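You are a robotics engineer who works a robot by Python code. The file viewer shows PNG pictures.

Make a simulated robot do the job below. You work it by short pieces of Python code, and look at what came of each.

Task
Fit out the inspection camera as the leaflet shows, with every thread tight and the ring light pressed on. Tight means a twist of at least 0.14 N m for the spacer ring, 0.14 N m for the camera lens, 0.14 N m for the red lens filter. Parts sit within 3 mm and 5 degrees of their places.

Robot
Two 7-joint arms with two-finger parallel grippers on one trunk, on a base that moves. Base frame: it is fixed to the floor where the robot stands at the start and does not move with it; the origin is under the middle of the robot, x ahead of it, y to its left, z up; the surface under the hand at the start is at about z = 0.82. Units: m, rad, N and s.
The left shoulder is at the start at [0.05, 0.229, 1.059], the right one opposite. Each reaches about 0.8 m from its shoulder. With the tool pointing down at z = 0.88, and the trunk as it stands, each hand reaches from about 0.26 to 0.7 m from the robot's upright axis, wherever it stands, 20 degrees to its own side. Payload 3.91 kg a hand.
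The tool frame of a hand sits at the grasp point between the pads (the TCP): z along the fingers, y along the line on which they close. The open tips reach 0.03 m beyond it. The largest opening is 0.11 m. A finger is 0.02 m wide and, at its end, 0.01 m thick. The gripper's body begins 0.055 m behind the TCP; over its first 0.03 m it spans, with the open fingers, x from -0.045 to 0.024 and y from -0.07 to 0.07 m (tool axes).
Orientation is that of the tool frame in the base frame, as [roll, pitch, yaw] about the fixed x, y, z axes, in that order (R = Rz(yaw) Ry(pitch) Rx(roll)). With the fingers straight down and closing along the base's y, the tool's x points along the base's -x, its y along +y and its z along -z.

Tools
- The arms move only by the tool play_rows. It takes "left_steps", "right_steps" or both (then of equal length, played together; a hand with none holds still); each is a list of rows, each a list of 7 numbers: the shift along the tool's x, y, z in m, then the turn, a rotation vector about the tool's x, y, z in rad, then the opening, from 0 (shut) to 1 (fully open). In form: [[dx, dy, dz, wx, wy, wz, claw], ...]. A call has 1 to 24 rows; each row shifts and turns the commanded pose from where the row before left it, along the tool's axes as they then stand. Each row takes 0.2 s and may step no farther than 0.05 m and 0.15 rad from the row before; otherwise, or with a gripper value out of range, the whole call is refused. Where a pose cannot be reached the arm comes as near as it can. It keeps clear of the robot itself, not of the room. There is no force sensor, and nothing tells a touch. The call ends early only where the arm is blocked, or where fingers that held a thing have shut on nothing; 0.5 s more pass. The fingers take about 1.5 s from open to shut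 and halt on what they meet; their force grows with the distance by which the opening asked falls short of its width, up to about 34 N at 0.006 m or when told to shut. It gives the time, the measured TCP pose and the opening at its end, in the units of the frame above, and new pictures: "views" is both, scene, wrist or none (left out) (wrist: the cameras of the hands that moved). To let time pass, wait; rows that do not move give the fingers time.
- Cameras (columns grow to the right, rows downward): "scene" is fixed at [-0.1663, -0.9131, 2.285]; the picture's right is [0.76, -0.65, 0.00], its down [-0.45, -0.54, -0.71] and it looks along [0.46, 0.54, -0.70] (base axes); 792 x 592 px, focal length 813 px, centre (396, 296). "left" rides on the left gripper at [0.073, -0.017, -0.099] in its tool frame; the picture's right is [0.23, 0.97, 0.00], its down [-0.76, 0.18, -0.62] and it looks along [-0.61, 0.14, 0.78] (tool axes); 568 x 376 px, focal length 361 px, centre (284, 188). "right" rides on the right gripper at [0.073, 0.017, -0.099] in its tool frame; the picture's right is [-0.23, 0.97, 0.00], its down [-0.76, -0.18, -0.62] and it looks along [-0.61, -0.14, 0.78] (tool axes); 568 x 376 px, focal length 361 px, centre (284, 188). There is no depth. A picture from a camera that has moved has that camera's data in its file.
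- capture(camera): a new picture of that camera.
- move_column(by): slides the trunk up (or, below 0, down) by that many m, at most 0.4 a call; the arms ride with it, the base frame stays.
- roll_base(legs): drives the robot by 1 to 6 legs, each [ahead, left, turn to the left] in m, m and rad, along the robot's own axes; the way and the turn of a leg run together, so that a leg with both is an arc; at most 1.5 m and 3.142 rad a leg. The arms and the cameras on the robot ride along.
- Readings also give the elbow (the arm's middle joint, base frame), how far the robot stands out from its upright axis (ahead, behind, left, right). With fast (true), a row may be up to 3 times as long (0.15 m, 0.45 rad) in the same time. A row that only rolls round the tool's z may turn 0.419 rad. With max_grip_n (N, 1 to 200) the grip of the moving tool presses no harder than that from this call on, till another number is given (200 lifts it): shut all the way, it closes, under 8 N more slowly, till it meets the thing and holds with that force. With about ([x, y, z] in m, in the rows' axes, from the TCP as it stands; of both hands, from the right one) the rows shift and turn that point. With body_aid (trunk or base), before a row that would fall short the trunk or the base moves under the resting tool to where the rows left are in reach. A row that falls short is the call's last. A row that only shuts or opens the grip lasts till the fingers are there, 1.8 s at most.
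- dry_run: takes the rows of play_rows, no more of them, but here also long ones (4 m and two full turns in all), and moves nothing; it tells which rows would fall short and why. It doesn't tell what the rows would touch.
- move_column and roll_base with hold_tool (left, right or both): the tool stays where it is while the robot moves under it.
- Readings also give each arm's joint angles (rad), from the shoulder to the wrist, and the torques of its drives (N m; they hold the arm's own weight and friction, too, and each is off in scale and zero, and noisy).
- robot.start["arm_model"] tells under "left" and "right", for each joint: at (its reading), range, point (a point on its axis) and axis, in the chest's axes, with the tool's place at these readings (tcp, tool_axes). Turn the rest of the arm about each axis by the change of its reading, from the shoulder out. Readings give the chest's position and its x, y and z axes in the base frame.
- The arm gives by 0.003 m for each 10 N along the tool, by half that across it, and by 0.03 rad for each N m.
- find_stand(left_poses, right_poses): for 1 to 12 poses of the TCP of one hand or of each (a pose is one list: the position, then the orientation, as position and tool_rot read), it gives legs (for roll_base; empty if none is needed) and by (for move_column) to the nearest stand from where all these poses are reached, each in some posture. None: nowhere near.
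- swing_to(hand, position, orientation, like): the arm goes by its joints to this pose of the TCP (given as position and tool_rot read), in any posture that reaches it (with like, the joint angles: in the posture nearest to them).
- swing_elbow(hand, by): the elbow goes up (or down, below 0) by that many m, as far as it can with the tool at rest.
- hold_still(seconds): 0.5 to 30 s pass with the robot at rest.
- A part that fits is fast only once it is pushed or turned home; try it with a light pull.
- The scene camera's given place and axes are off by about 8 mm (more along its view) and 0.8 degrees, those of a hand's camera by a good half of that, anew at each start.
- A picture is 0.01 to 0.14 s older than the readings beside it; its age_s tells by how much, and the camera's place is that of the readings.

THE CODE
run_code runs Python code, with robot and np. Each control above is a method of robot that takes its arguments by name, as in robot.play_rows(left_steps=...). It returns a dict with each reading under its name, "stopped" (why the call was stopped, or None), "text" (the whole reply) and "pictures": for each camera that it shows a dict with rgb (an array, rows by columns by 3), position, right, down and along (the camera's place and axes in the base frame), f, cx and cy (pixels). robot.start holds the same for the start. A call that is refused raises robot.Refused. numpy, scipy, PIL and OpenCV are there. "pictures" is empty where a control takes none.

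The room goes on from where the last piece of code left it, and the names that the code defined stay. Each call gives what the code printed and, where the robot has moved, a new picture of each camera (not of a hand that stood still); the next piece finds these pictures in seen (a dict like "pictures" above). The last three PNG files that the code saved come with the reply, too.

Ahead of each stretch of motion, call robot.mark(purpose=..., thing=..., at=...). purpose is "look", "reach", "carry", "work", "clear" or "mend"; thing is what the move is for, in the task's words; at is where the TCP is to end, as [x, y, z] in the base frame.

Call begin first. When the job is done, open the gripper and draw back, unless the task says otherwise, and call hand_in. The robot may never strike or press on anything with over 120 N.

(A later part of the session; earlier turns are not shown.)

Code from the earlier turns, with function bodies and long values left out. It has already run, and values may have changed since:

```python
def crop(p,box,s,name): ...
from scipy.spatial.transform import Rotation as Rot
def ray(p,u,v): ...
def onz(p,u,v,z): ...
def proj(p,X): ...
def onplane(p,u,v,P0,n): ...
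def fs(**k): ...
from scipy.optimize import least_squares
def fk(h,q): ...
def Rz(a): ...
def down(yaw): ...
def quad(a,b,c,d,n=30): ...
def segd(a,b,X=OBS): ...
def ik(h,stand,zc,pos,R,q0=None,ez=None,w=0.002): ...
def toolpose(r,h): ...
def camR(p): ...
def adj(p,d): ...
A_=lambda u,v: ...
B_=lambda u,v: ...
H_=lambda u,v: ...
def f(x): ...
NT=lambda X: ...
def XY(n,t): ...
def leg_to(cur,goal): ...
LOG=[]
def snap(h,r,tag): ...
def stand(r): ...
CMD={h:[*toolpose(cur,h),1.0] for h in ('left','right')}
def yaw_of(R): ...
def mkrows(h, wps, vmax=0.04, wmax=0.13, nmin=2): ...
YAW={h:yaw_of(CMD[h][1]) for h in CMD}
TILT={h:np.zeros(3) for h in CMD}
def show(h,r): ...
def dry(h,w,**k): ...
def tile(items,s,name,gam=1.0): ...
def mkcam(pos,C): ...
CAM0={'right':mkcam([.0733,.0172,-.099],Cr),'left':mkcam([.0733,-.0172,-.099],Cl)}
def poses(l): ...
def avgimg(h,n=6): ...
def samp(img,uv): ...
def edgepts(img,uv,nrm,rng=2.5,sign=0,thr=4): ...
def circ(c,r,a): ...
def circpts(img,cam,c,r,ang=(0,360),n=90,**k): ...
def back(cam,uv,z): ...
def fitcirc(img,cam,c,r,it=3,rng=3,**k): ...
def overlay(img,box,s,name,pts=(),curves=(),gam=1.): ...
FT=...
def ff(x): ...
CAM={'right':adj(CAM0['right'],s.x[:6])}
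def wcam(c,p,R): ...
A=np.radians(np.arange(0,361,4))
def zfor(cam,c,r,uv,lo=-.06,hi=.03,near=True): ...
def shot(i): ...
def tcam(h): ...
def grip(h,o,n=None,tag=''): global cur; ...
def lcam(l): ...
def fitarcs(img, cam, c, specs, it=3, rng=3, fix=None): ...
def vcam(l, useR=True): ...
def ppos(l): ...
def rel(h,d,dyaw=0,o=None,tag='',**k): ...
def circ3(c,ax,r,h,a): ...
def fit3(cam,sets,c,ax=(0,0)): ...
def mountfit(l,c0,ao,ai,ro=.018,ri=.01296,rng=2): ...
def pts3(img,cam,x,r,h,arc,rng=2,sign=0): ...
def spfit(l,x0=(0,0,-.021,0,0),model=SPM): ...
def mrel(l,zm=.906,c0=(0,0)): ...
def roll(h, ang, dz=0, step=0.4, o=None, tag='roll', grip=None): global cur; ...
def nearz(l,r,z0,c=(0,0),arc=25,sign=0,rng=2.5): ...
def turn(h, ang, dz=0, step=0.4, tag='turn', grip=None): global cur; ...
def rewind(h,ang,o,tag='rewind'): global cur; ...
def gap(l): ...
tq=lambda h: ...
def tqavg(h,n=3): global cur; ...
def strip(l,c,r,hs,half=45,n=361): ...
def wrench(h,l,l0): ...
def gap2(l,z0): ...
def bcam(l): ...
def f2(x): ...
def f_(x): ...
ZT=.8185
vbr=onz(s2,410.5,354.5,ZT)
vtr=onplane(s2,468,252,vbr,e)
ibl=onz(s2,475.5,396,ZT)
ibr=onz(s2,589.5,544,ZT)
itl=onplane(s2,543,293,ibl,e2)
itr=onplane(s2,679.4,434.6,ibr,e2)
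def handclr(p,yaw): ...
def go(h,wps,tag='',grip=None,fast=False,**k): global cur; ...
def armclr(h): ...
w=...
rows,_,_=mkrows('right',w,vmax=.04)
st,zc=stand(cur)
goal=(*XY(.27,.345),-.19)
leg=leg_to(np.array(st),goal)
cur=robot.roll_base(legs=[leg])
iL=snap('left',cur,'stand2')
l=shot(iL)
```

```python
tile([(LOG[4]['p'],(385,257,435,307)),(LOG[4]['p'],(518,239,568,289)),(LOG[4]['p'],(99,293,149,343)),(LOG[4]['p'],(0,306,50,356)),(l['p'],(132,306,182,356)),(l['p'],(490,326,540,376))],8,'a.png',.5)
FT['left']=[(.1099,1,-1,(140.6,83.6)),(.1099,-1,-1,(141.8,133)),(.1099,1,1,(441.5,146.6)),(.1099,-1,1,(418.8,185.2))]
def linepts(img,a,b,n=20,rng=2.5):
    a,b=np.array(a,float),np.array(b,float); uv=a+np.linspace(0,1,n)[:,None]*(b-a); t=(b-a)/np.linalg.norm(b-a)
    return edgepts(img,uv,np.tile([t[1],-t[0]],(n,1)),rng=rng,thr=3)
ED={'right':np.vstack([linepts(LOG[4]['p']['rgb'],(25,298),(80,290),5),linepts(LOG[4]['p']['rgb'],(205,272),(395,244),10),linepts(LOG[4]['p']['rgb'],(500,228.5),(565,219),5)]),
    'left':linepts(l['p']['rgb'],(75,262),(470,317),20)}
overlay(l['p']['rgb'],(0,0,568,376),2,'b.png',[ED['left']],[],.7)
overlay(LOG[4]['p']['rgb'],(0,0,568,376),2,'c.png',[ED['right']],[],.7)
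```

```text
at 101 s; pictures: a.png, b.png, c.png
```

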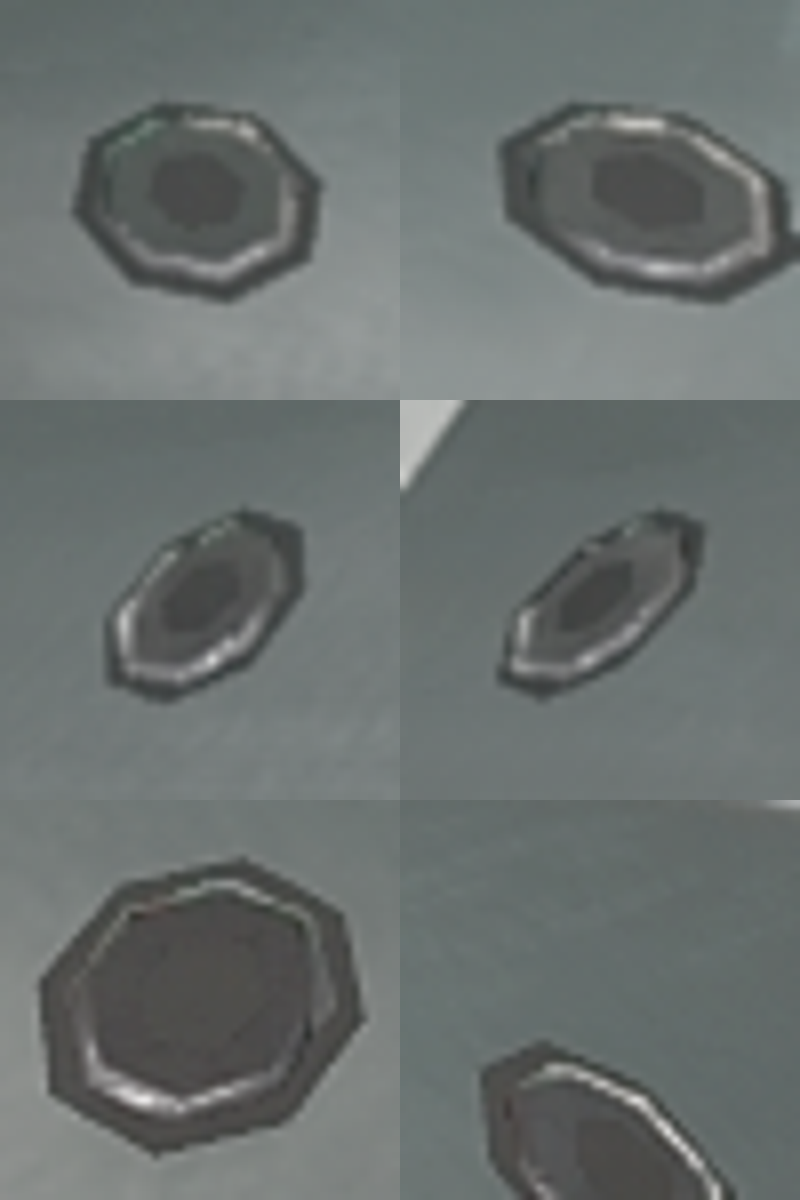

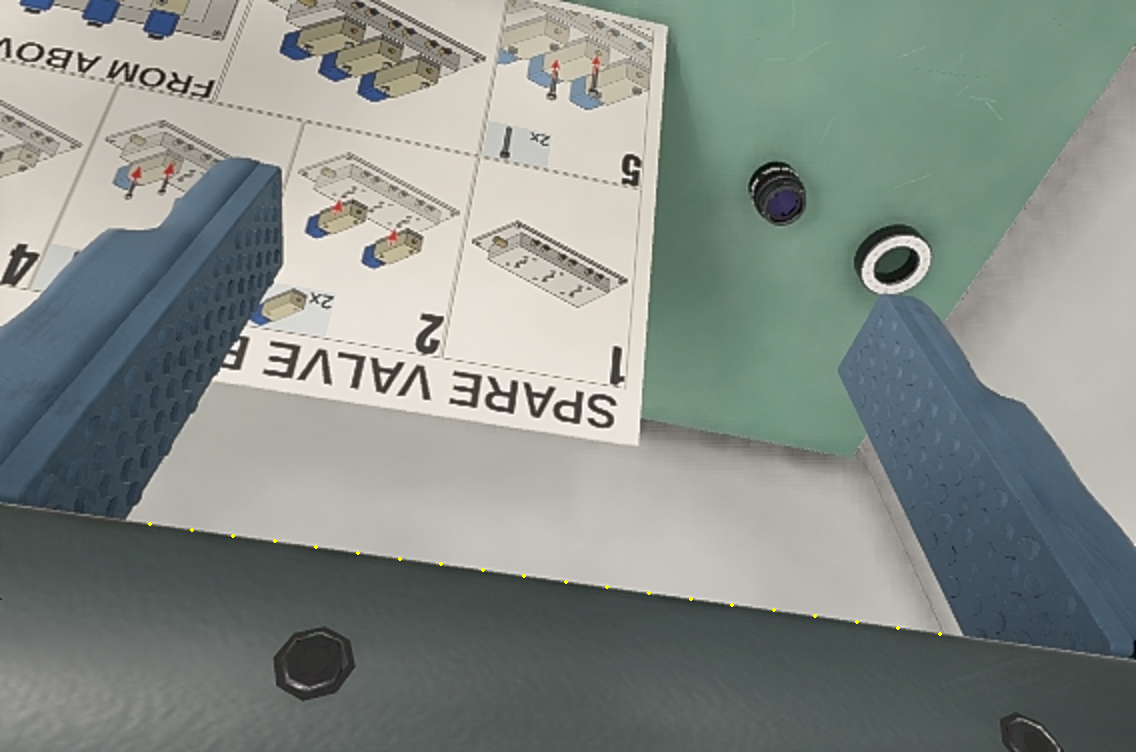

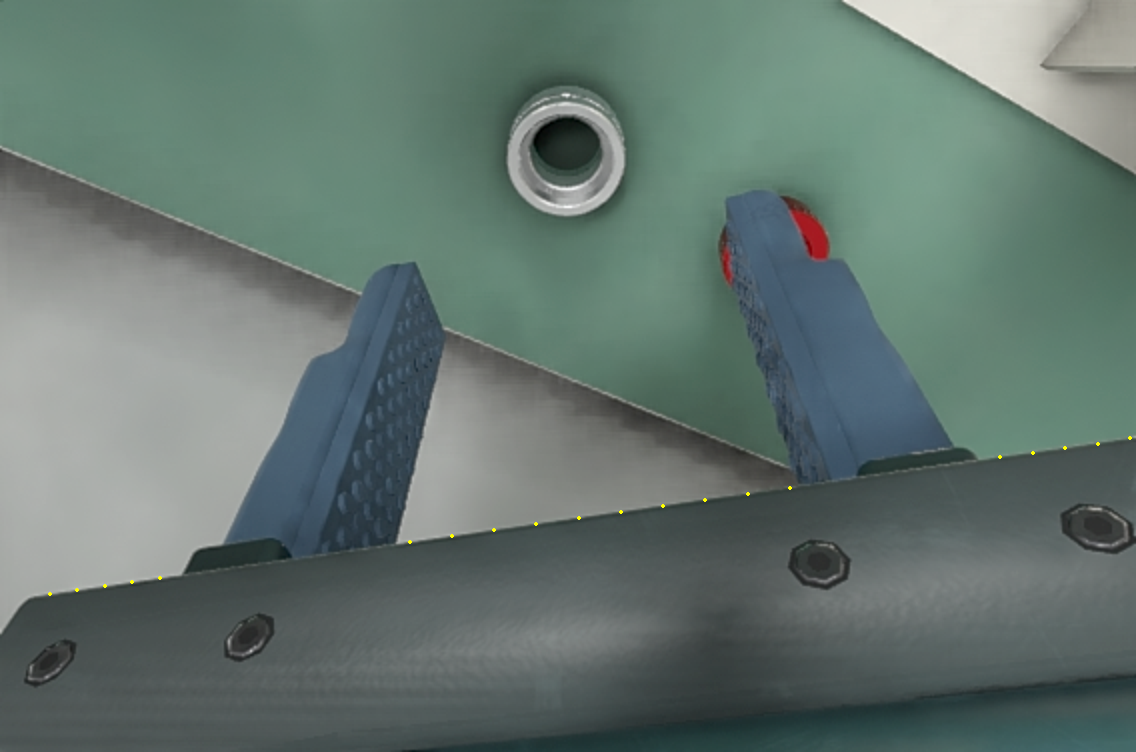

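```python
SCR={'right':[(0,1,(409.6,281.1)),(1,1,(549.0,262.9)),(0,-1,(124.1,317.6)),(1,-1,(24.6,330.5))],'left':[(0,-1,(157.0,330.0)),(0,1,(517.7,370.6))]}
LE={'left':[(.1099,-1,linepts(l['p']['rgb'],(134,91.5),(14,240),15)),(.1099,1,linepts(l['p']['rgb'],(447,154),(551,317),15))],
    'right':[(.1101,-1,linepts(LOG[2]['p']['rgb'],(148.5,149),(68,280),15,rng=3)),(.0615,-1,linepts(LOG[4]['p']['rgb'],(205,138),(160,268),15,rng=3))]}
def ldist(c,a,b,uv):
    p,q=proj(c,a),proj(c,b); t=(q-p)/np.linalg.norm(q-p); return (uv-p)@np.array([t[1],-t[0]])
EXTRA=[]
def ff(x):
    r=[[(x[12]-.01)/.001,x[13]/.001,(x[14]-.024)/.002,(x[18]-.024)/.002,(x[19]+.056)/.003,(x[20]-.03)/.0003]]; cs={}
    for k,h in enumerate(('right','left')):
        d=x[6*k:6*k+6]; c=cs[h]=adj(CAM0[h],d); r+=[d[:3]/[.005,.005,.01],d[3:]/.007]
        for w_,sx,sy,uv in FT[h]: r.append((proj(c,[sx*x[12],sy*(w_/2+x[13]),x[20]])-uv)/(.4 if sx>0 else .8))
        for j,sy,uv in SCR[h]: r.append((proj(c,[x[14],sy*x[15+j],x[17]])-uv)/.4)
        r.append(ldist(c,[x[18],-.03,x[19]],[x[18],.03,x[19]],ED[h])/.5)
        for w_,sy,uv in LE[h]: r.append(ldist(c,[x[21],sy*(w_/2+x[13]),.03],[x[22],sy*(w_/2+x[13]),-.03],uv)/.8)
    for e_ in EXTRA: r.append(e_(cs))
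    return np.concatenate(r)
xc0=np.r_[np.zeros(12),.01,0,.024,.025,.045,-.063,.024,-.056,.03,.01,.01]
s=least_squares(ff,xc0,x_scale=1e-3,loss='soft_l1'); print(s.cost,len(s.fun)); print((s.x*1e3).round(2)); print((np.sqrt(np.diag(np.linalg.inv(s.jac.T@s.jac)))*1e3).round(2))
newR=adj(CAM0['right'],s.x[:6]); CAM['left']=adj(CAM0['left'],s.x[6:12]); print(newR['position'],CAM['right']['position'],CAM['left']['position'])
print(proj(newR,[[0,0,.02],[0,0,.1]]),proj(CAM['right'],[[0,0,.02],[0,0,.1]]))
cam=bcam(l)
print('vbl',back(cam,(334,12.5),ZT),'vtl',back(cam,(319.3,222.5),1.0785),'lens',back(cam,(392.3,101.5),.865),'ring',back(cam,(447.5,132.5),.836),'tabcorner',NT(back(cam,(428,228),ZT)[0]))
```

```text
64.69948348697176 150
[ -1.14  -0.69  -0.45  -3.81  -2.39  -7.92  -3.13  -3.1   12.77   1.07  -2.75   3.     9.59   0.51  23.63  24.99  45.5  -63.19  22.49 -54.21  29.97   9.89
   9.97]
[0.27 0.76 0.66 4.99 1.77 0.97 0.27 0.69 0.59 4.94 1.97 1.13 0.1  0.18 0.58 0.18 0.34 0.57 0.93 0.84 0.3  0.19 0.34]
[ 0.0744  0.0163 -0.0989] [ 0.0742  0.016  -0.0996] [ 0.0672 -0.019  -0.0871]
[[287.9252 149.3661]
 [287.7397  72.1809]] [[287.9512 149.1579]
 [287.4795  72.6231]]
vbl [[0.7742 0.4818 0.8185]] vtl [[0.9265 0.4568 1.0785]] lens [[0.881  0.5765 0.865 ]] ring [[0.9451 0.6901 0.836 ]] tabcorner [1.023 0.942]
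at 101 s; pictures: none, as the robot has not moved
```

```python
vtl=np.array([0.9265,0.4575,1.0785]); vbl=np.array([.774,.482,ZT]); OBS=np.vstack([quad(vbl,vbr,vtr,vtl,50),quad(ibl,ibr,itr,itl,50)])
def sim(h,wps,**k):
    rows,_,_=mkrows(h,wps,**k); p,R,_=CMD[h]; q=np.array(cur[h+'_joint angles']); st,zc=stand(cur)
    print('max step',np.linalg.norm(np.array(rows)[:,:3],axis=1).max().round(3),np.linalg.norm(np.array(rows)[:,3:6],axis=1).max().round(3))
    for j,r_ in enumerate(rows):
        p=p+R@r_[:3]; R=R@Rot.from_rotvec(r_[3:6]).as_matrix(); q,er,W=ik(h,st,zc,p,R,q0=q)
        if j%2==1 or j==len(rows)-1: print(j,p.round(3),q.round(2),'%.3f'%er,'el',NT(W[3]),W[3][2].round(3),'fore %.3f'%segd(W[3],W[5]),'hand',min(handclr(p,yaw_of(R)).values()))
    dry(h,wps,**k)
w=[([0.80,0.50,1.19],2.0,None),([0.877,0.575,1.08],4.1,None),([0.881,0.576,0.99],4.21,0.07)]
sim('left',w,vmax=.04,wmax=.29)
```

```text
max step 0.036 0.345
1 [0.738 0.43  1.26 ] [ 1.95  0.88 -1.33  1.9  -1.14  1.98 -1.63] 0.000 el [0.511 0.8  ] 1.324 fore 0.390 hand 0.27
3 [0.757 0.452 1.241] [ 1.95  0.95 -1.41  1.89 -1.19  1.94 -1.18] 0.000 el [0.497 0.814] 1.317 fore 0.376 hand 0.237
5 [0.776 0.474 1.219] [ 1.94  1.01 -1.48  1.87 -1.25  1.89 -0.73] 0.000 el [0.485 0.824] 1.309 fore 0.356 hand 0.21
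7 [0.795 0.495 1.196] [ 1.93  1.05 -1.55  1.83 -1.31  1.84 -0.27] 0.000 el [0.476 0.832] 1.3 fore 0.332 hand 0.184
9 [0.817 0.518 1.172] [ 1.9   1.08 -1.6   1.77 -1.36  1.79  0.23] 0.000 el [0.47  0.838] 1.293 fore 0.309 hand 0.183
11 [0.842 0.544 1.148] [ 1.87  1.1  -1.66  1.68 -1.41  1.74  0.8 ] 0.000 el [0.468 0.84 ] 1.286 fore 0.291 hand 0.138
13 [0.865 0.565 1.119] [ 1.83  1.1  -1.7   1.59 -1.45  1.67  1.3 ] 0.000 el [0.469 0.841] 1.278 fore 0.272 hand 0.109
15 [0.877 0.575 1.08 ] [ 1.76  1.1  -1.74  1.55 -1.48  1.58  1.59] 0.000 el [0.473 0.84 ] 1.267 fore 0.245 hand 0.077
17 [0.881 0.576 1.012] [ 1.64  1.08 -1.79  1.52 -1.53  1.42  1.68] 0.000 el [0.478 0.838] 1.247 fore 0.196 hand 0.049
18 [0.881 0.576 0.99 ] [ 1.6   1.07 -1.8   1.51 -1.54  1.37  1.69] 0.000 el [0.481 0.836] 1.24 fore 0.183 hand 0.049
19 every row is in reach
at 101 s; pictures: scene
```

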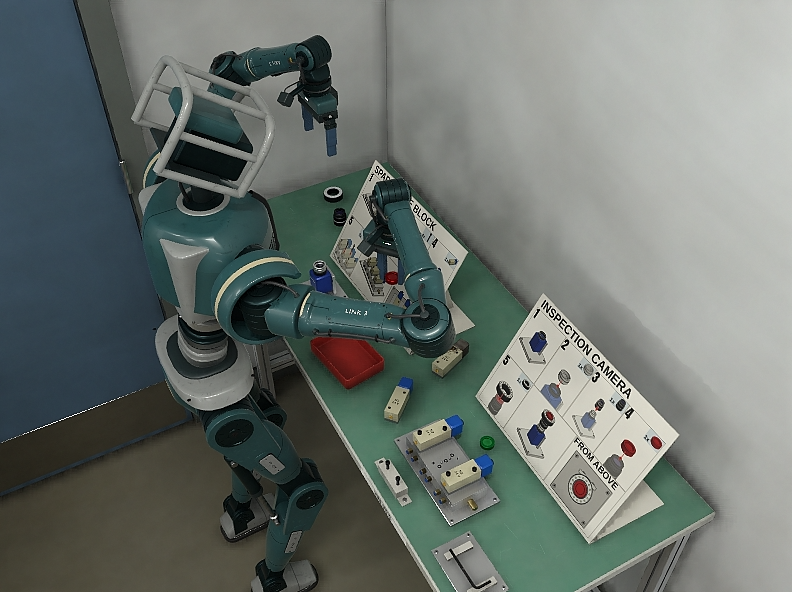

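```python
l=shot(go('left',w,'ln_hover',fast=True,vmax=.04,wmax=.29)); armclr('left'); iH=len(LOG)-1
overlay(l['p']['rgb'],(210,0,370,130),8,'a.png',[],[],.45)
```

```text
t 105.3 pos [0.8819 0.5762 0.9914] d(mm) [0.9 0.2 1.4] drot [-0.001  0.003  0.001] w 0.07 stop None
   q [1.77, 1.042, -2.042, 1.513, -1.447, 1.281, 1.682] tq [12.23, -0.23, 6.29, 0.08, 0.11, 0.14, 0.24] el [0.6353, 0.7285, 1.2632] zc 1.2401
   log 49
forearm axis clr 0.182 elbow nt [0.486 0.832]
at 105 s; pictures: scene, left, a.png
```

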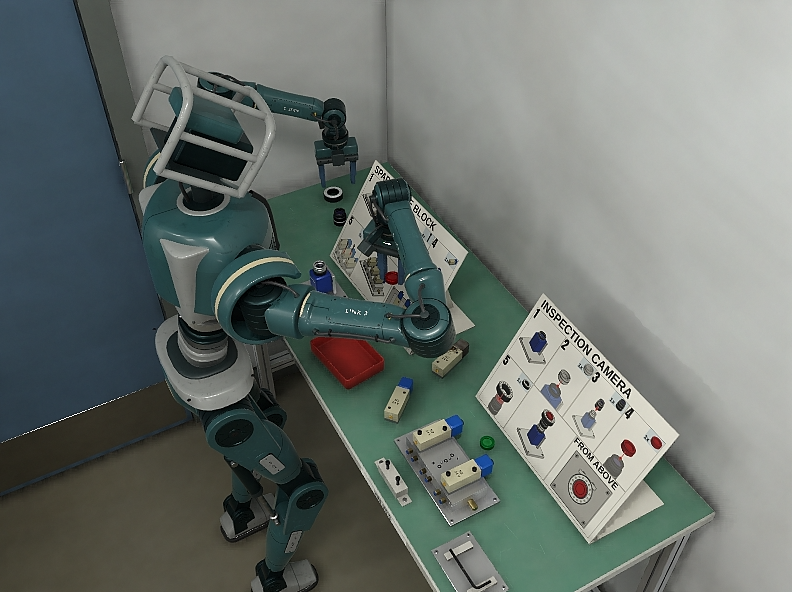

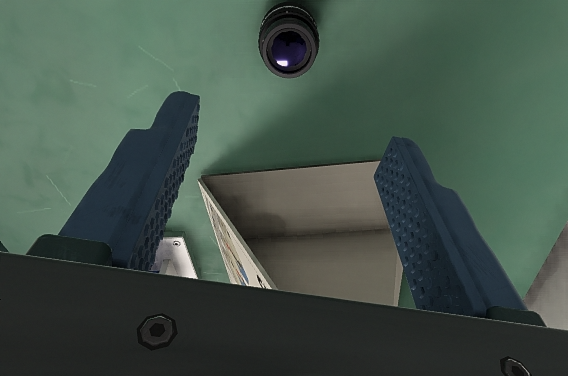

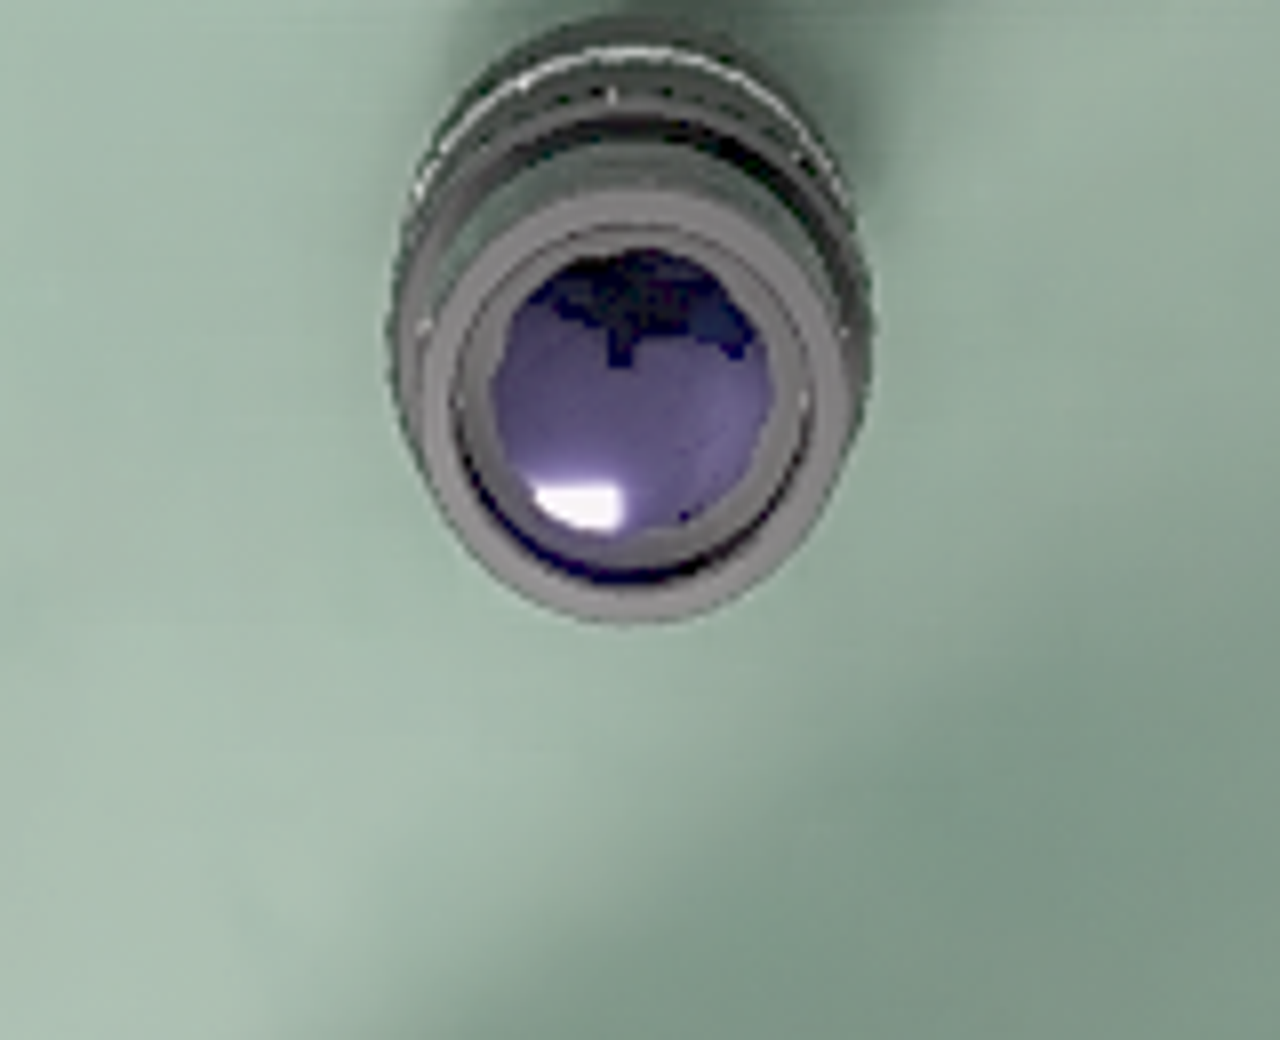

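```python
for z in (.860,.865,.870):
    for i,uv0 in ((iL,(392.7,102)),(2,(294.6,227.5)),(iH,(289,50.5))):
        cam=bcam(LOG[i]); c,rs,U,e=fitarcs(LOG[i]['p']['rgb'],cam,back(cam,uv0,z)[0],[(.016,0,[(110,250)]+([(-60,60)] if i==iH else []),0)],rng=2,fix=(i!=iH)); print(i,c,rs,round(e,3))
cam=bcam(l); c,rs,U,e=fitarcs(l['p']['rgb'],cam,back(cam,(289,50.5),.865)[0],[(.016,0,[(110,250),(-60,60)],0)],rng=2)
print('front ring depth',zfor(cam,c,.016,(289,17.5)),[ (r_,zfor(cam,c,r_,(289,12.2)),zfor(cam,c,r_,(289,6.3)),zfor(cam,c,r_,(289,2))) for r_ in (.019,.0195,.02)])
overlay(l['p']['rgb'],(240,0,340,90),11,'a.png',U,[proj(cam,circ(c+[0,0,dz],r_,A)) for dz,r_ in ((-.014,.016),(-.014,.0195),(-.04,.0195))],.45)
cam=bcam(LOG[iL]); overlay(LOG[iL]['p']['rgb'],(360,70,480,160),9,'b.png',[],[proj(cam,circ(c+[0,0,dz],r_,A)) for dz,r_ in ((0,.016),)],.45)
```

```text
47 [0.8861 0.5786 0.86  ] [0.016] 0.271
2 [0.8824 0.5807 0.86  ] [0.016] 0.256
49 [0.8806 0.5751 0.86  ] [0.0161] 0.098
47 [0.8836 0.5767 0.865 ] [0.016] 0.262
2 [0.8791 0.5767 0.865 ] [0.016] 0.286
49 [0.8812 0.578  0.865 ] [0.0167] 0.139
47 [0.8812 0.5749 0.87  ] [0.016] 0.276
2 [0.8757 0.5727 0.87  ] [0.016] 0.33
49 [0.8816 0.5798 0.87  ] [0.0165] 0.184
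front ring depth [-0.0066] [(0.019, array([-0.0056]), array([-0.02]), array([-0.0315])), (0.0195, array([-0.0033]), array([-0.0176]), array([-0.029])), (0.02, array([-0.0011]), array([-0.0152]), array([-0.0265]))]
at 105 s; pictures: a.png, b.png
```

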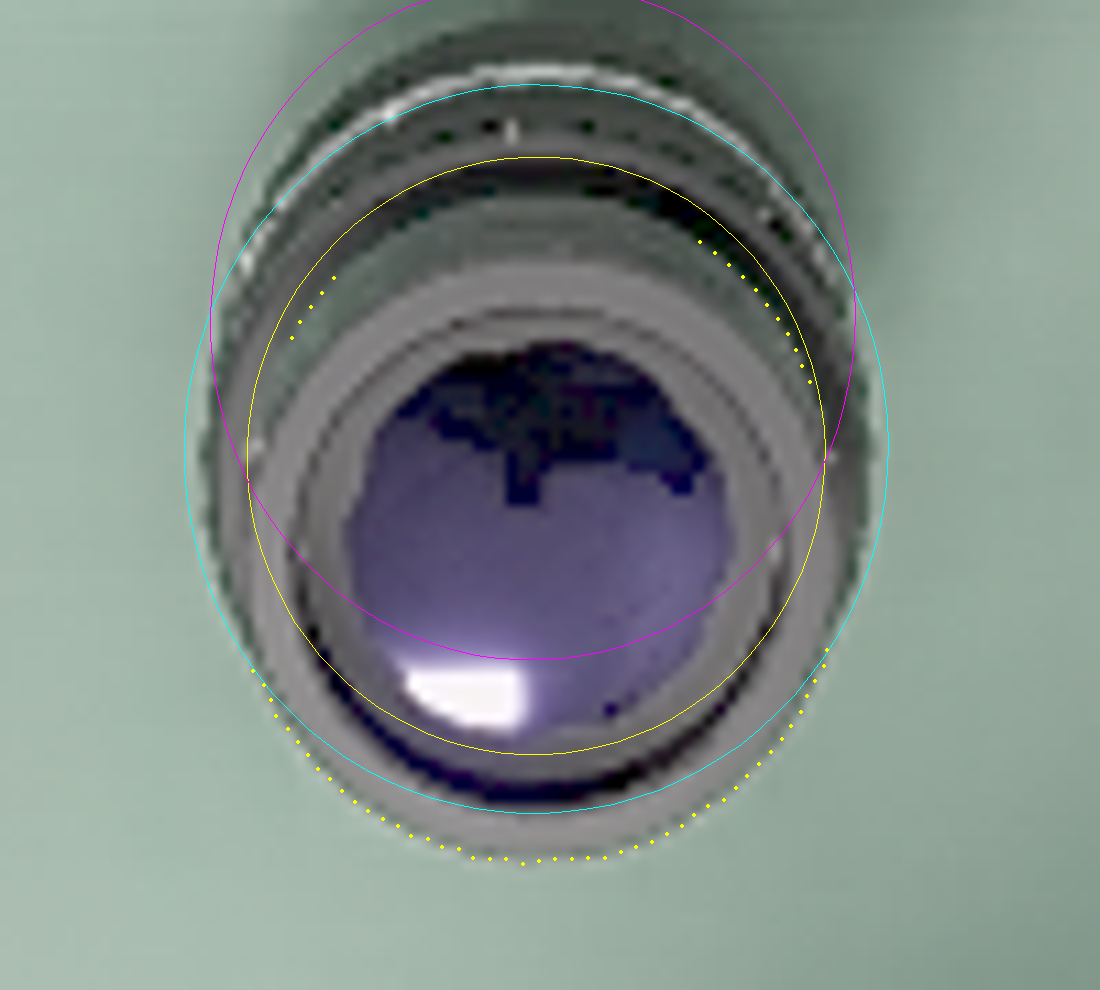

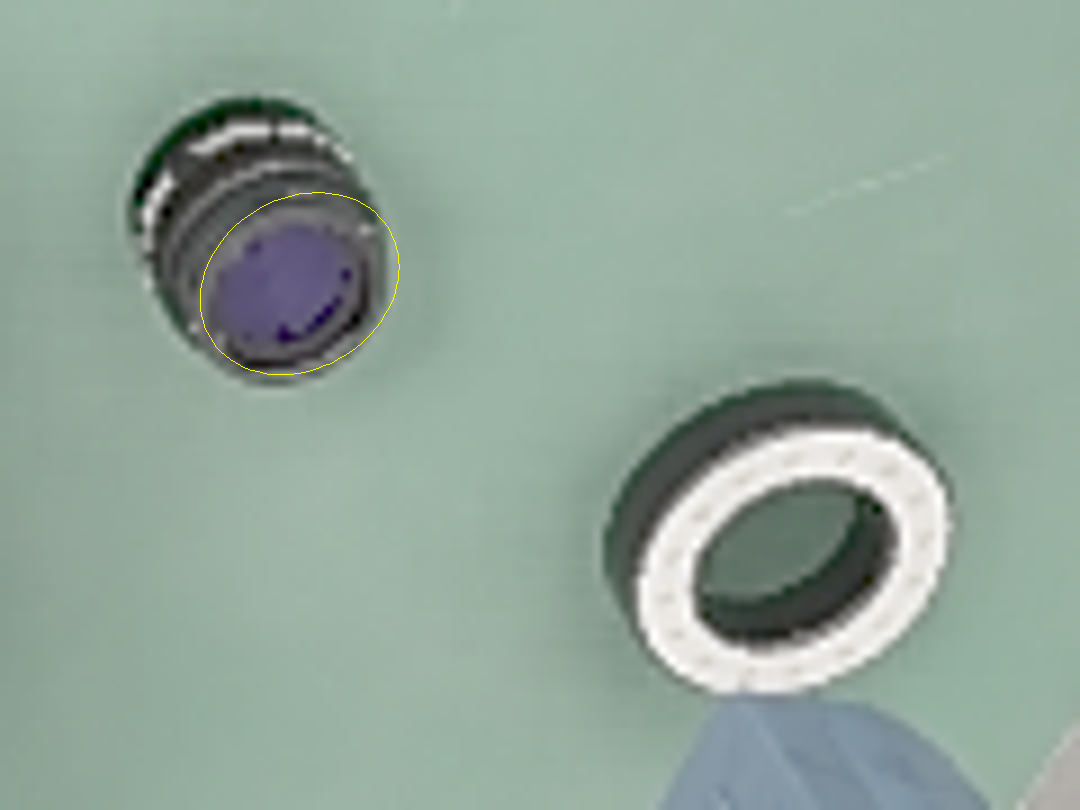

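```python
cam=vcam(l); p_=ppos(l)
def lensfit(l,c0,r0=.0158,rng=1.5):
    return fitarcs(l['p']['rgb'],vcam(l),c0,[(r0,0,[(115,245)],1),(r0,0,[(-55,55)],-1)],rng=rng,fix=True)
def circ_free(cam,U,z):
    X=back(cam,np.vstack(U),z); s=least_squares(lambda x:(np.linalg.norm(X[:,:2]-x[:2],axis=1)-x[2])*1e3,[*X[:,:2].mean(0),.016],loss='cauchy',f_scale=.15,x_scale=1e-3); return np.r_[s.x[:2],z],s.x[2]
c,rs,UH,e=lensfit(l,back(cam,(289,50.8),.864-p_[2])[0]); c,r_=circ_free(cam,UH,c[2]); print(c+p_,r_)
TILT['left']=np.array([0.001,-0.002,0])
l=shot(go('left',[(CMD['left'][0]+c+[0,0,.005],None,0.056)],'ln_at',vmax=.03)); armclr('left'); iA=len(LOG)-1
overlay(l['p']['rgb'],(180,60,400,260),5,'a.png',[],[proj(vcam(l),circ([0,0,-.005],.0158,A))],.45)
```

```text
[0.881  0.5764 0.864 ] 0.01574923626182323
t 106.9 pos [0.8814 0.5756 0.8685] d(mm) [ 1.  -1.1  0.9] drot [0.    0.004 0.001] w 0.0562 stop None
   q [1.515, 0.927, -2.107, 1.354, -1.47, 1.0, 1.66] tq [11.94, 1.18, 5.17, 0.01, 0.06, 0.11, 0.16] el [0.6583, 0.7002, 1.2206] zc 1.2408
   log 50
forearm axis clr 0.146 elbow nt [0.515 0.811]
at 107 s; pictures: scene, left, a.png
```

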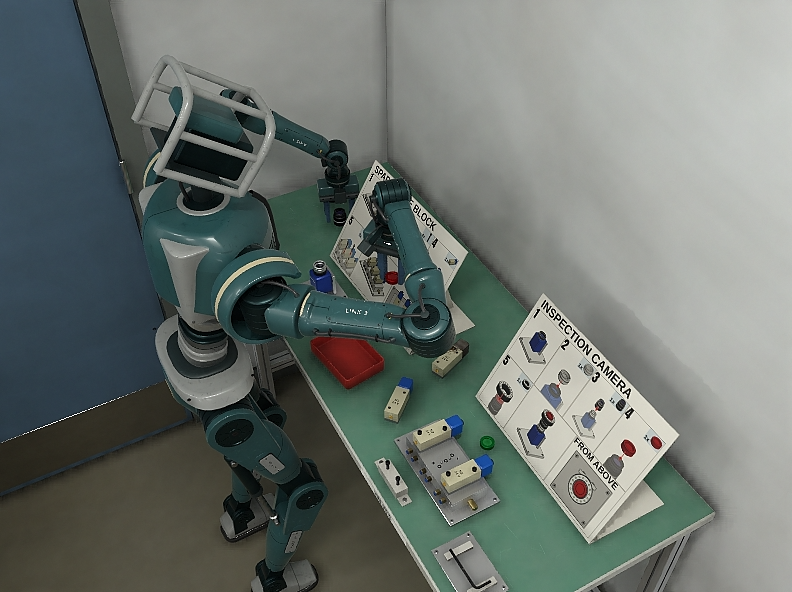

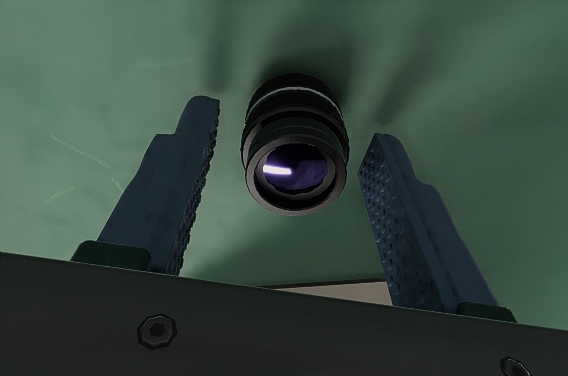

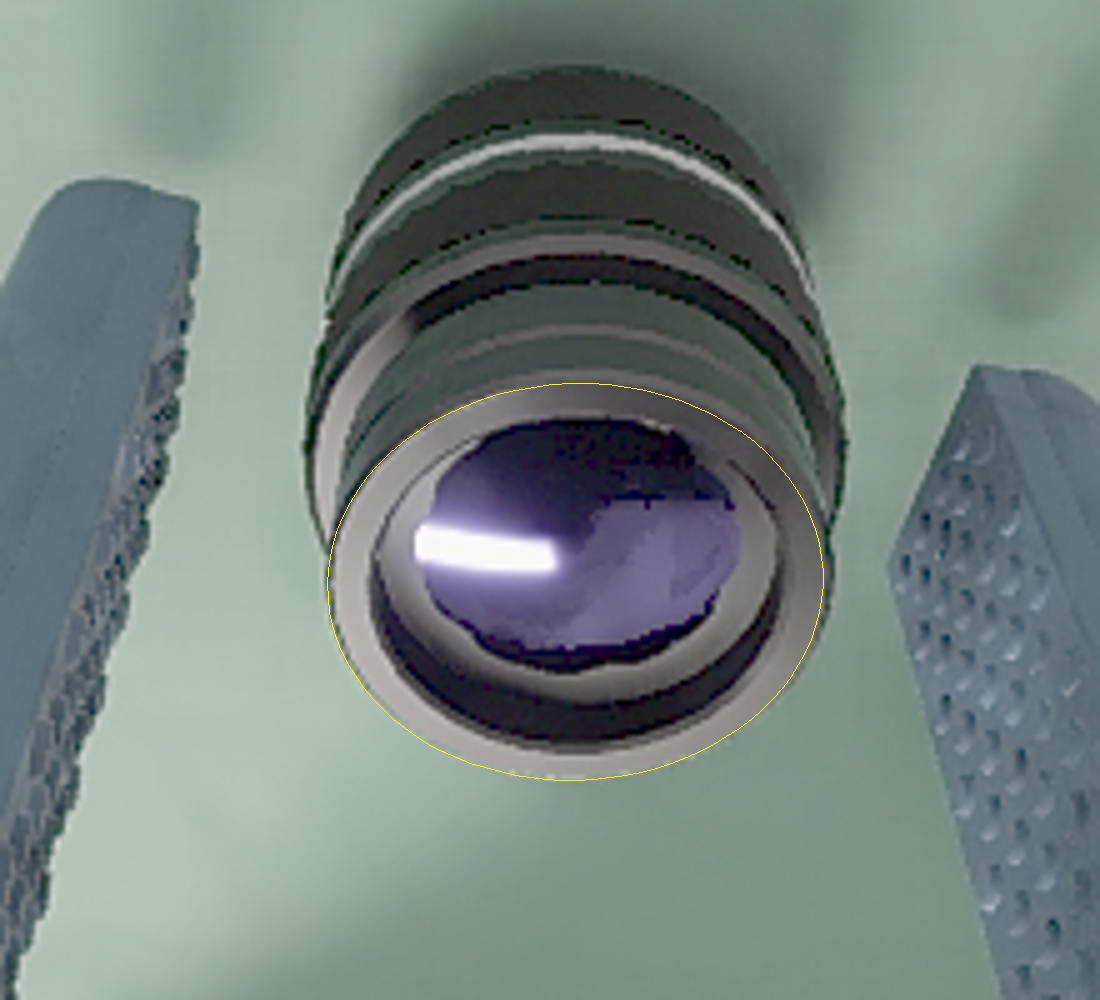

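```python
cam=vcam(l); p_=ppos(l)
c,rs,UA,e=lensfit(l,back(cam,(296,174.2),-.004)[0],r0=.016,rng=2.5)
for z in (.862,.864,.866):
    for i,U in ((iH,UH),(iA,UA)):
        c,r_=circ_free(vcam(LOG[i]),U,z-ppos(LOG[i])[2]); print(i,(c*1e3).round(2),c+ppos(LOG[i]),round(r_*1e3,2))
c,r_=circ_free(cam,UA,.864-p_[2])
print([ (r_,zfor(cam,c,r_,(296,106.5)),zfor(cam,c,r_,(296,88.3)),zfor(cam,c,r_,(296,73.2))) for r_ in (.0185,.019,.0195)])
overlay(l['p']['rgb'],(180,60,400,260),5,'a.png',UA,[proj(cam,circ(c+[0,0,dz],r_,A)) for dz,r_ in ((-.015,.019),(-.04,.019),(0,.013))],.45)
```

```text
49 [  -0.8     0.06 -129.43] [0.8808 0.5758 0.862 ] 15.9
50 [ 1.37  1.84 -6.23] [0.8824 0.5773 0.862 ] 16.46
49 [  -0.65    0.69 -127.43] [0.881  0.5764 0.864 ] 15.75
50 [ 1.68  3.25 -4.23] [0.8827 0.5787 0.864 ] 16.11
49 [  -0.49    1.32 -125.43] [0.8811 0.577  0.866 ] 15.6
50 [ 2.    4.67 -2.23] [0.883  0.5801 0.866 ] 15.75
[(0.0185, array([-0.0077]), array([-0.021]), array([-0.0342])), (0.019, array([-0.0066]), array([-0.0198]), array([-0.0329])), (0.0195, array([-0.0056]), array([-0.0186]), array([-0.0316]))]
at 107 s; pictures: a.png
```

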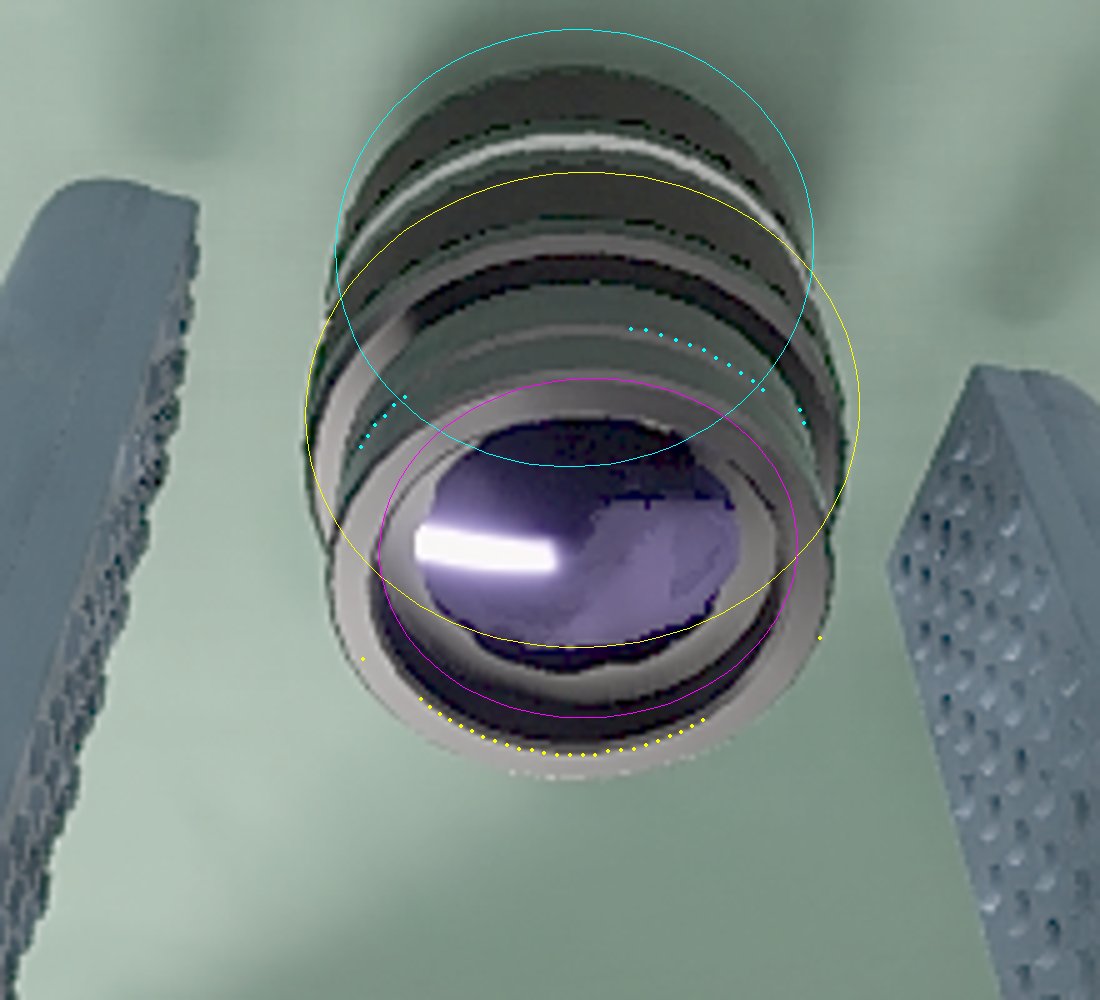

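```python
man=np.array([(326,575),(834,575),(575,779),(580,368)])/5+[180,60]
c,r_=circ_free(cam,[man],-.005); print(c*1e3,r_)
c,rs,UA,e=fitarcs(l['p']['rgb'],cam,c,[(r_,0,[(85,275)],0),(r_,0,[(-45,45)],-1)],rng=1.2,fix=True,it=1)
for z in (.862,.864,.866):
    for i,U in ((iH,UH),(iA,UA)):
        c,r_=circ_free(vcam(LOG[i]),U,z-ppos(LOG[i])[2]); print(i,(c*1e3).round(2),c+ppos(LOG[i]),round(r_*1e3,2))
c,r_=circ_free(cam,UA,.8637-p_[2])
print([ (r_,zfor(cam,c,r_,(296,106.5)),zfor(cam,c,r_,(296,88.3)),zfor(cam,c,r_,(296,73.2))) for r_ in (.0185,.019,.0195)])
overlay(l['p']['rgb'],(180,60,400,260),5,'a.png',UA,[proj(cam,circ(c+[0,0,dz],r_,A)) for dz,r_ in ((-.015,.0185),(-.04,.0185),(0,.013))],.45)
```

```text
[ 0.4253  0.4816 -5.    ] 0.016200512984270162
49 [  -0.8     0.06 -129.43] [0.8808 0.5758 0.862 ] 15.9
50 [ 0.17 -0.45 -6.23] [0.8812 0.575  0.862 ] 16.46
49 [  -0.65    0.69 -127.43] [0.881  0.5764 0.864 ] 15.75
50 [ 0.51  1.01 -4.23] [0.8815 0.5764 0.864 ] 16.1
49 [  -0.49    1.32 -125.43] [0.8811 0.577  0.866 ] 15.6
50 [ 0.85  2.48 -2.23] [0.8819 0.5779 0.866 ] 15.75
[(0.0185, array([-0.013]), array([-0.0271]), array([-0.041])), (0.019, array([-0.0119]), array([-0.0259]), array([-0.0397])), (0.0195, array([-0.0109]), array([-0.0247]), array([-0.0384]))]
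at 107 s; pictures: a.png
```

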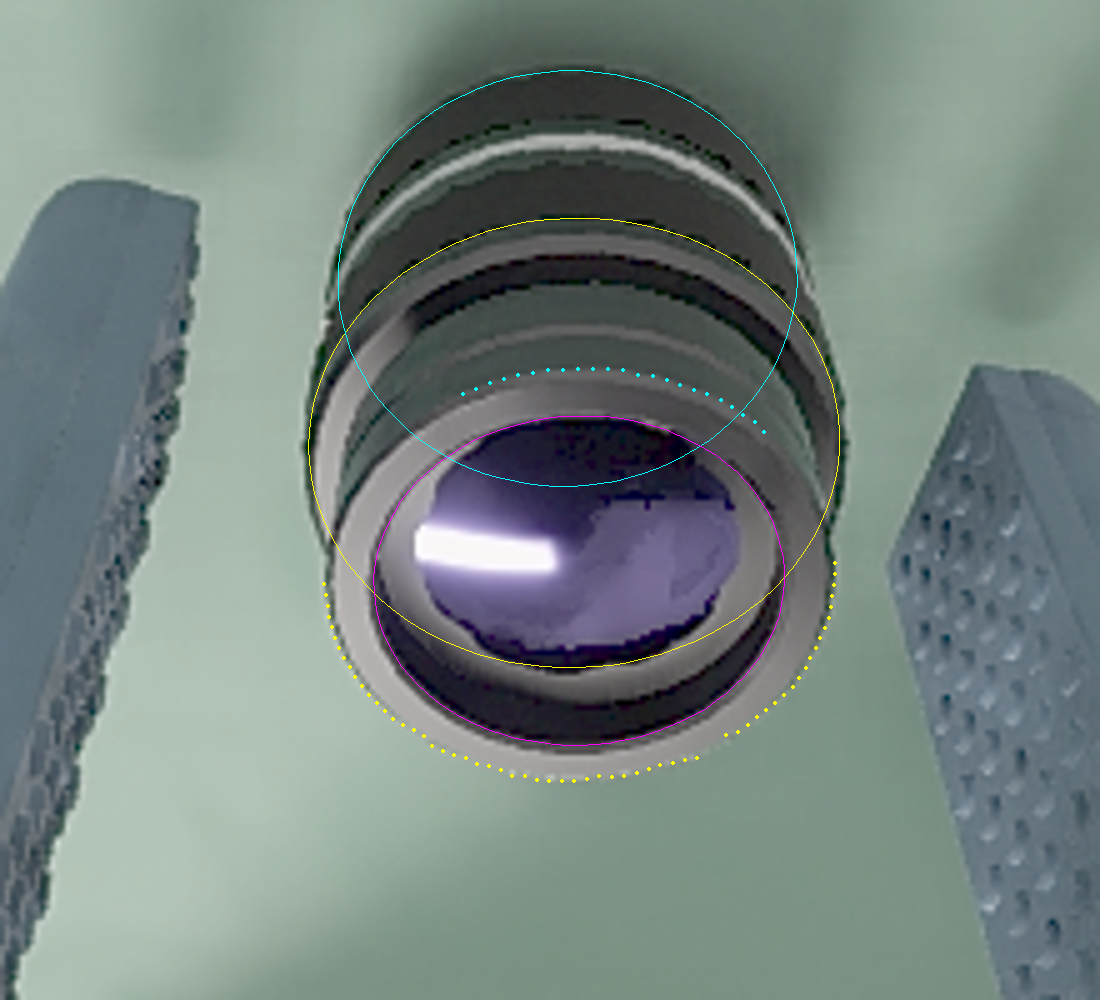

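```python
TILT['left']=np.array([0.001,-0.004,0])
rel('left',[.5,1.1,-4],o=0.046,tag='ln_low')
l=shot(grip('left',0,20,'ln_grip')); iG=len(LOG)-1
def lenstop(l,c0,rng=2):
    cam=vcam(l); c,rs,U,e=fitarcs(l['p']['rgb'],cam,c0,[(.016,0,[(115,245)],0),(.016,0,[(-45,45)],-1)],rng=rng,fix=True,it=2)
    c,r_=circ_free(cam,U,c[2]); c=cam['position']+(c-cam['position'])*.016/r_; print('lens top',(c*1e3).round(2),c+ppos(l)); return c,U
cG,U=lenstop(l,[0,0,0.0002])
overlay(l['p']['rgb'],(180,60,400,260),5,'a.png',U,[proj(vcam(l),circ(cG+[0,0,dz],r_,A)) for dz,r_ in ((-.04,.019),)],.45)
```

```text
t 107.5 pos [0.8804 0.5788 0.8634] d(mm) [-0.5  1.  -0.2] drot [0.    0.006 0.001] w 0.0462 stop None
   q [1.504, 0.925, -2.105, 1.344, -1.468, 0.991, 1.653] tq [11.88, 1.03, 5.21, -0.91, 0.19, 0.07, 0.18] el [0.6586, 0.7004, 1.2161] zc 1.2408
   log 51
t 108.5 pos [0.8813 0.5775 0.864 ] d(mm) [ 0.4 -0.3  0.4] drot [-0.004 -0.004 -0.001] w 0.0358 stop None
   q [1.504, 0.929, -2.103, 1.347, -1.471, 0.983, 1.653] tq [12.29, 1.48, 5.16, -0.22, 0.14, 0.12, 0.2] el [0.6638, 0.6987, 1.2163] zc 1.2408
   log 52
lens top [ 0.25 -0.12  0.31] [0.882  0.5768 0.8646]
at 109 s; pictures: scene, left, a.png
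```

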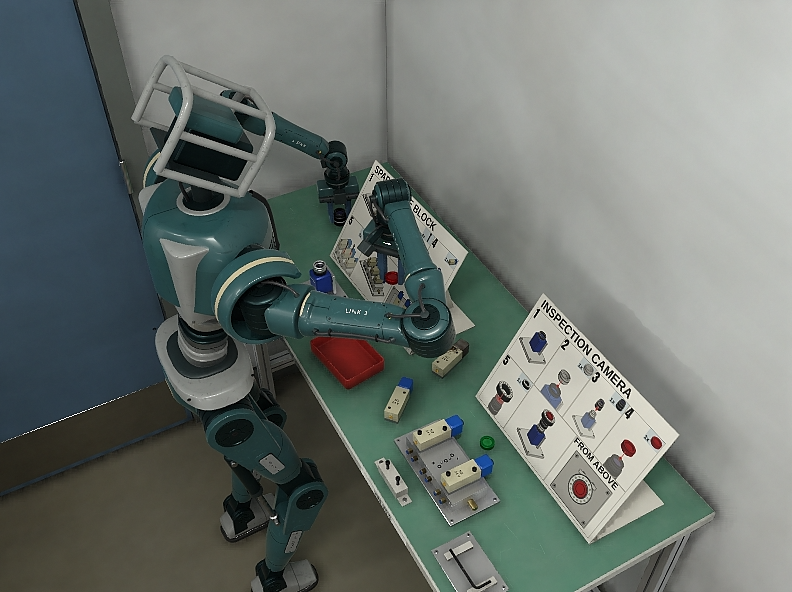

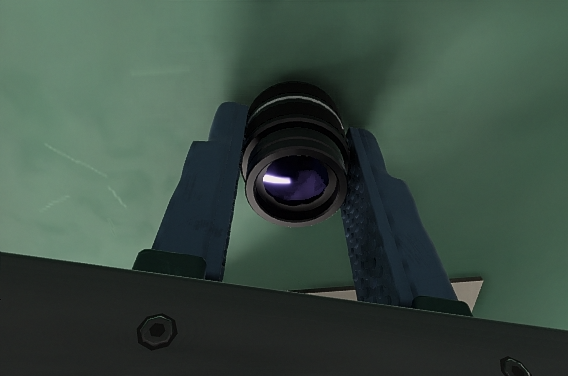

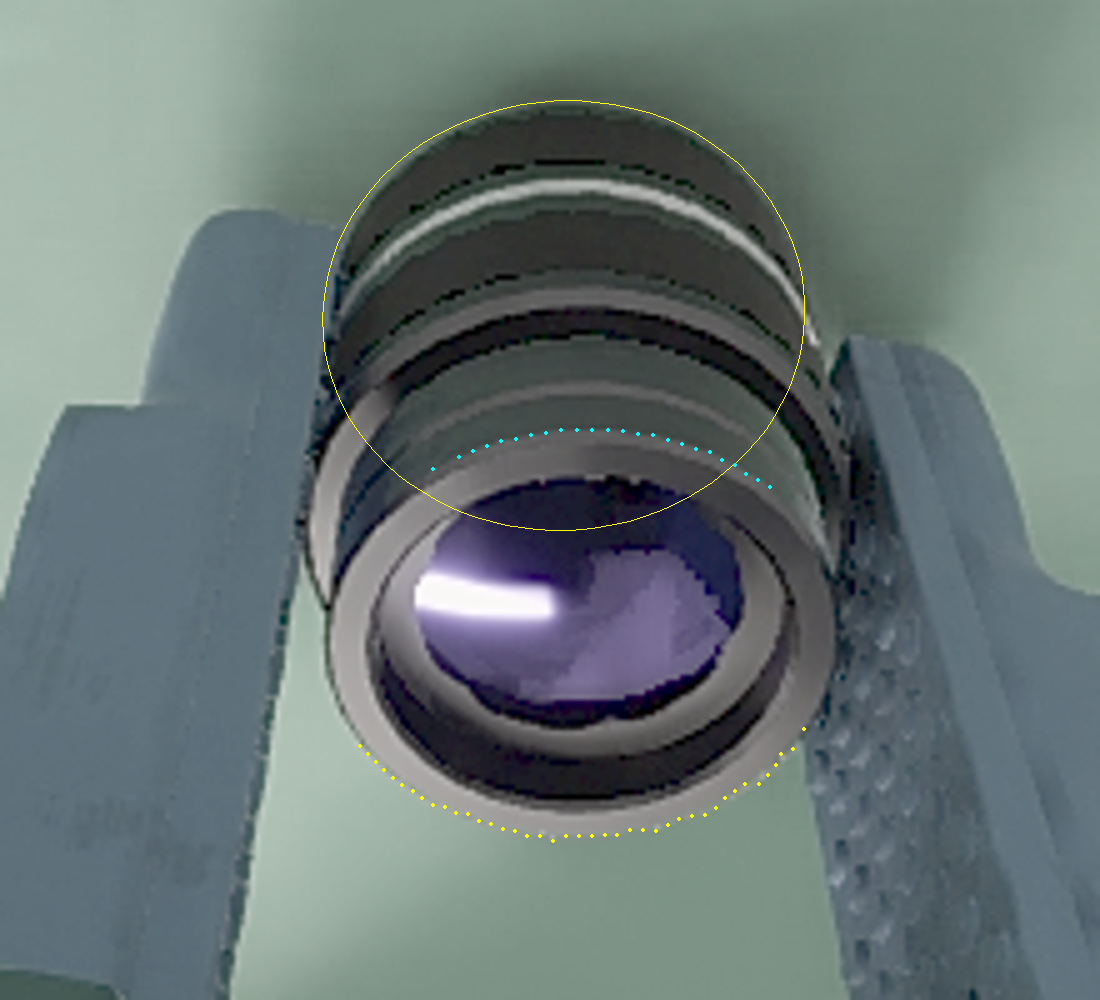

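```python
TILT['left']=np.zeros(3)
w=[([0.878,0.577,0.93],None,None),([0.82,0.545,1.03],None,None),([0.6695,0.3785,1.055],4.25,None)]
sim('left',w,vmax=.038)
```

```text
max step 0.04 0.009
1 [0.879 0.577 0.912] [ 1.61  0.99 -2.09  1.44 -1.48  1.09  1.68] 0.000 el [0.501 0.823] 1.239 fore 0.155 hand 0.062
3 [0.861 0.569 0.982] [ 1.78  1.08 -2.07  1.61 -1.49  1.25  1.75] 0.000 el [0.476 0.838] 1.265 fore 0.175 hand 0.039
5 [0.819 0.544 1.03 ] [ 1.9   1.15 -2.04  1.84 -1.49  1.37  1.9 ] 0.000 el [0.453 0.85 ] 1.278 fore 0.201 hand 0.053
7 [0.777 0.509 1.043] [ 1.93  1.16 -2.03  2.02 -1.49  1.4   2.09] 0.000 el [0.451 0.85 ] 1.283 fore 0.213 hand 0.076
9 [0.731 0.457 1.051] [ 1.95  1.07 -2.    2.19 -1.48  1.39  2.35] 0.000 el [0.472 0.836] 1.294 fore 0.235 hand 0.109
11 [0.683 0.397 1.055] [ 1.94  0.88 -1.96  2.31 -1.46  1.35  2.66] 0.000 el [0.516 0.801] 1.31 fore 0.265 hand 0.143
12 [0.67  0.378 1.055] [ 1.93  0.81 -1.94  2.33 -1.46  1.33  2.75] 0.000 el [0.531 0.786] 1.314 fore 0.273 hand 0.152
13 every row is in reach
at 109 s; pictures: scene
```

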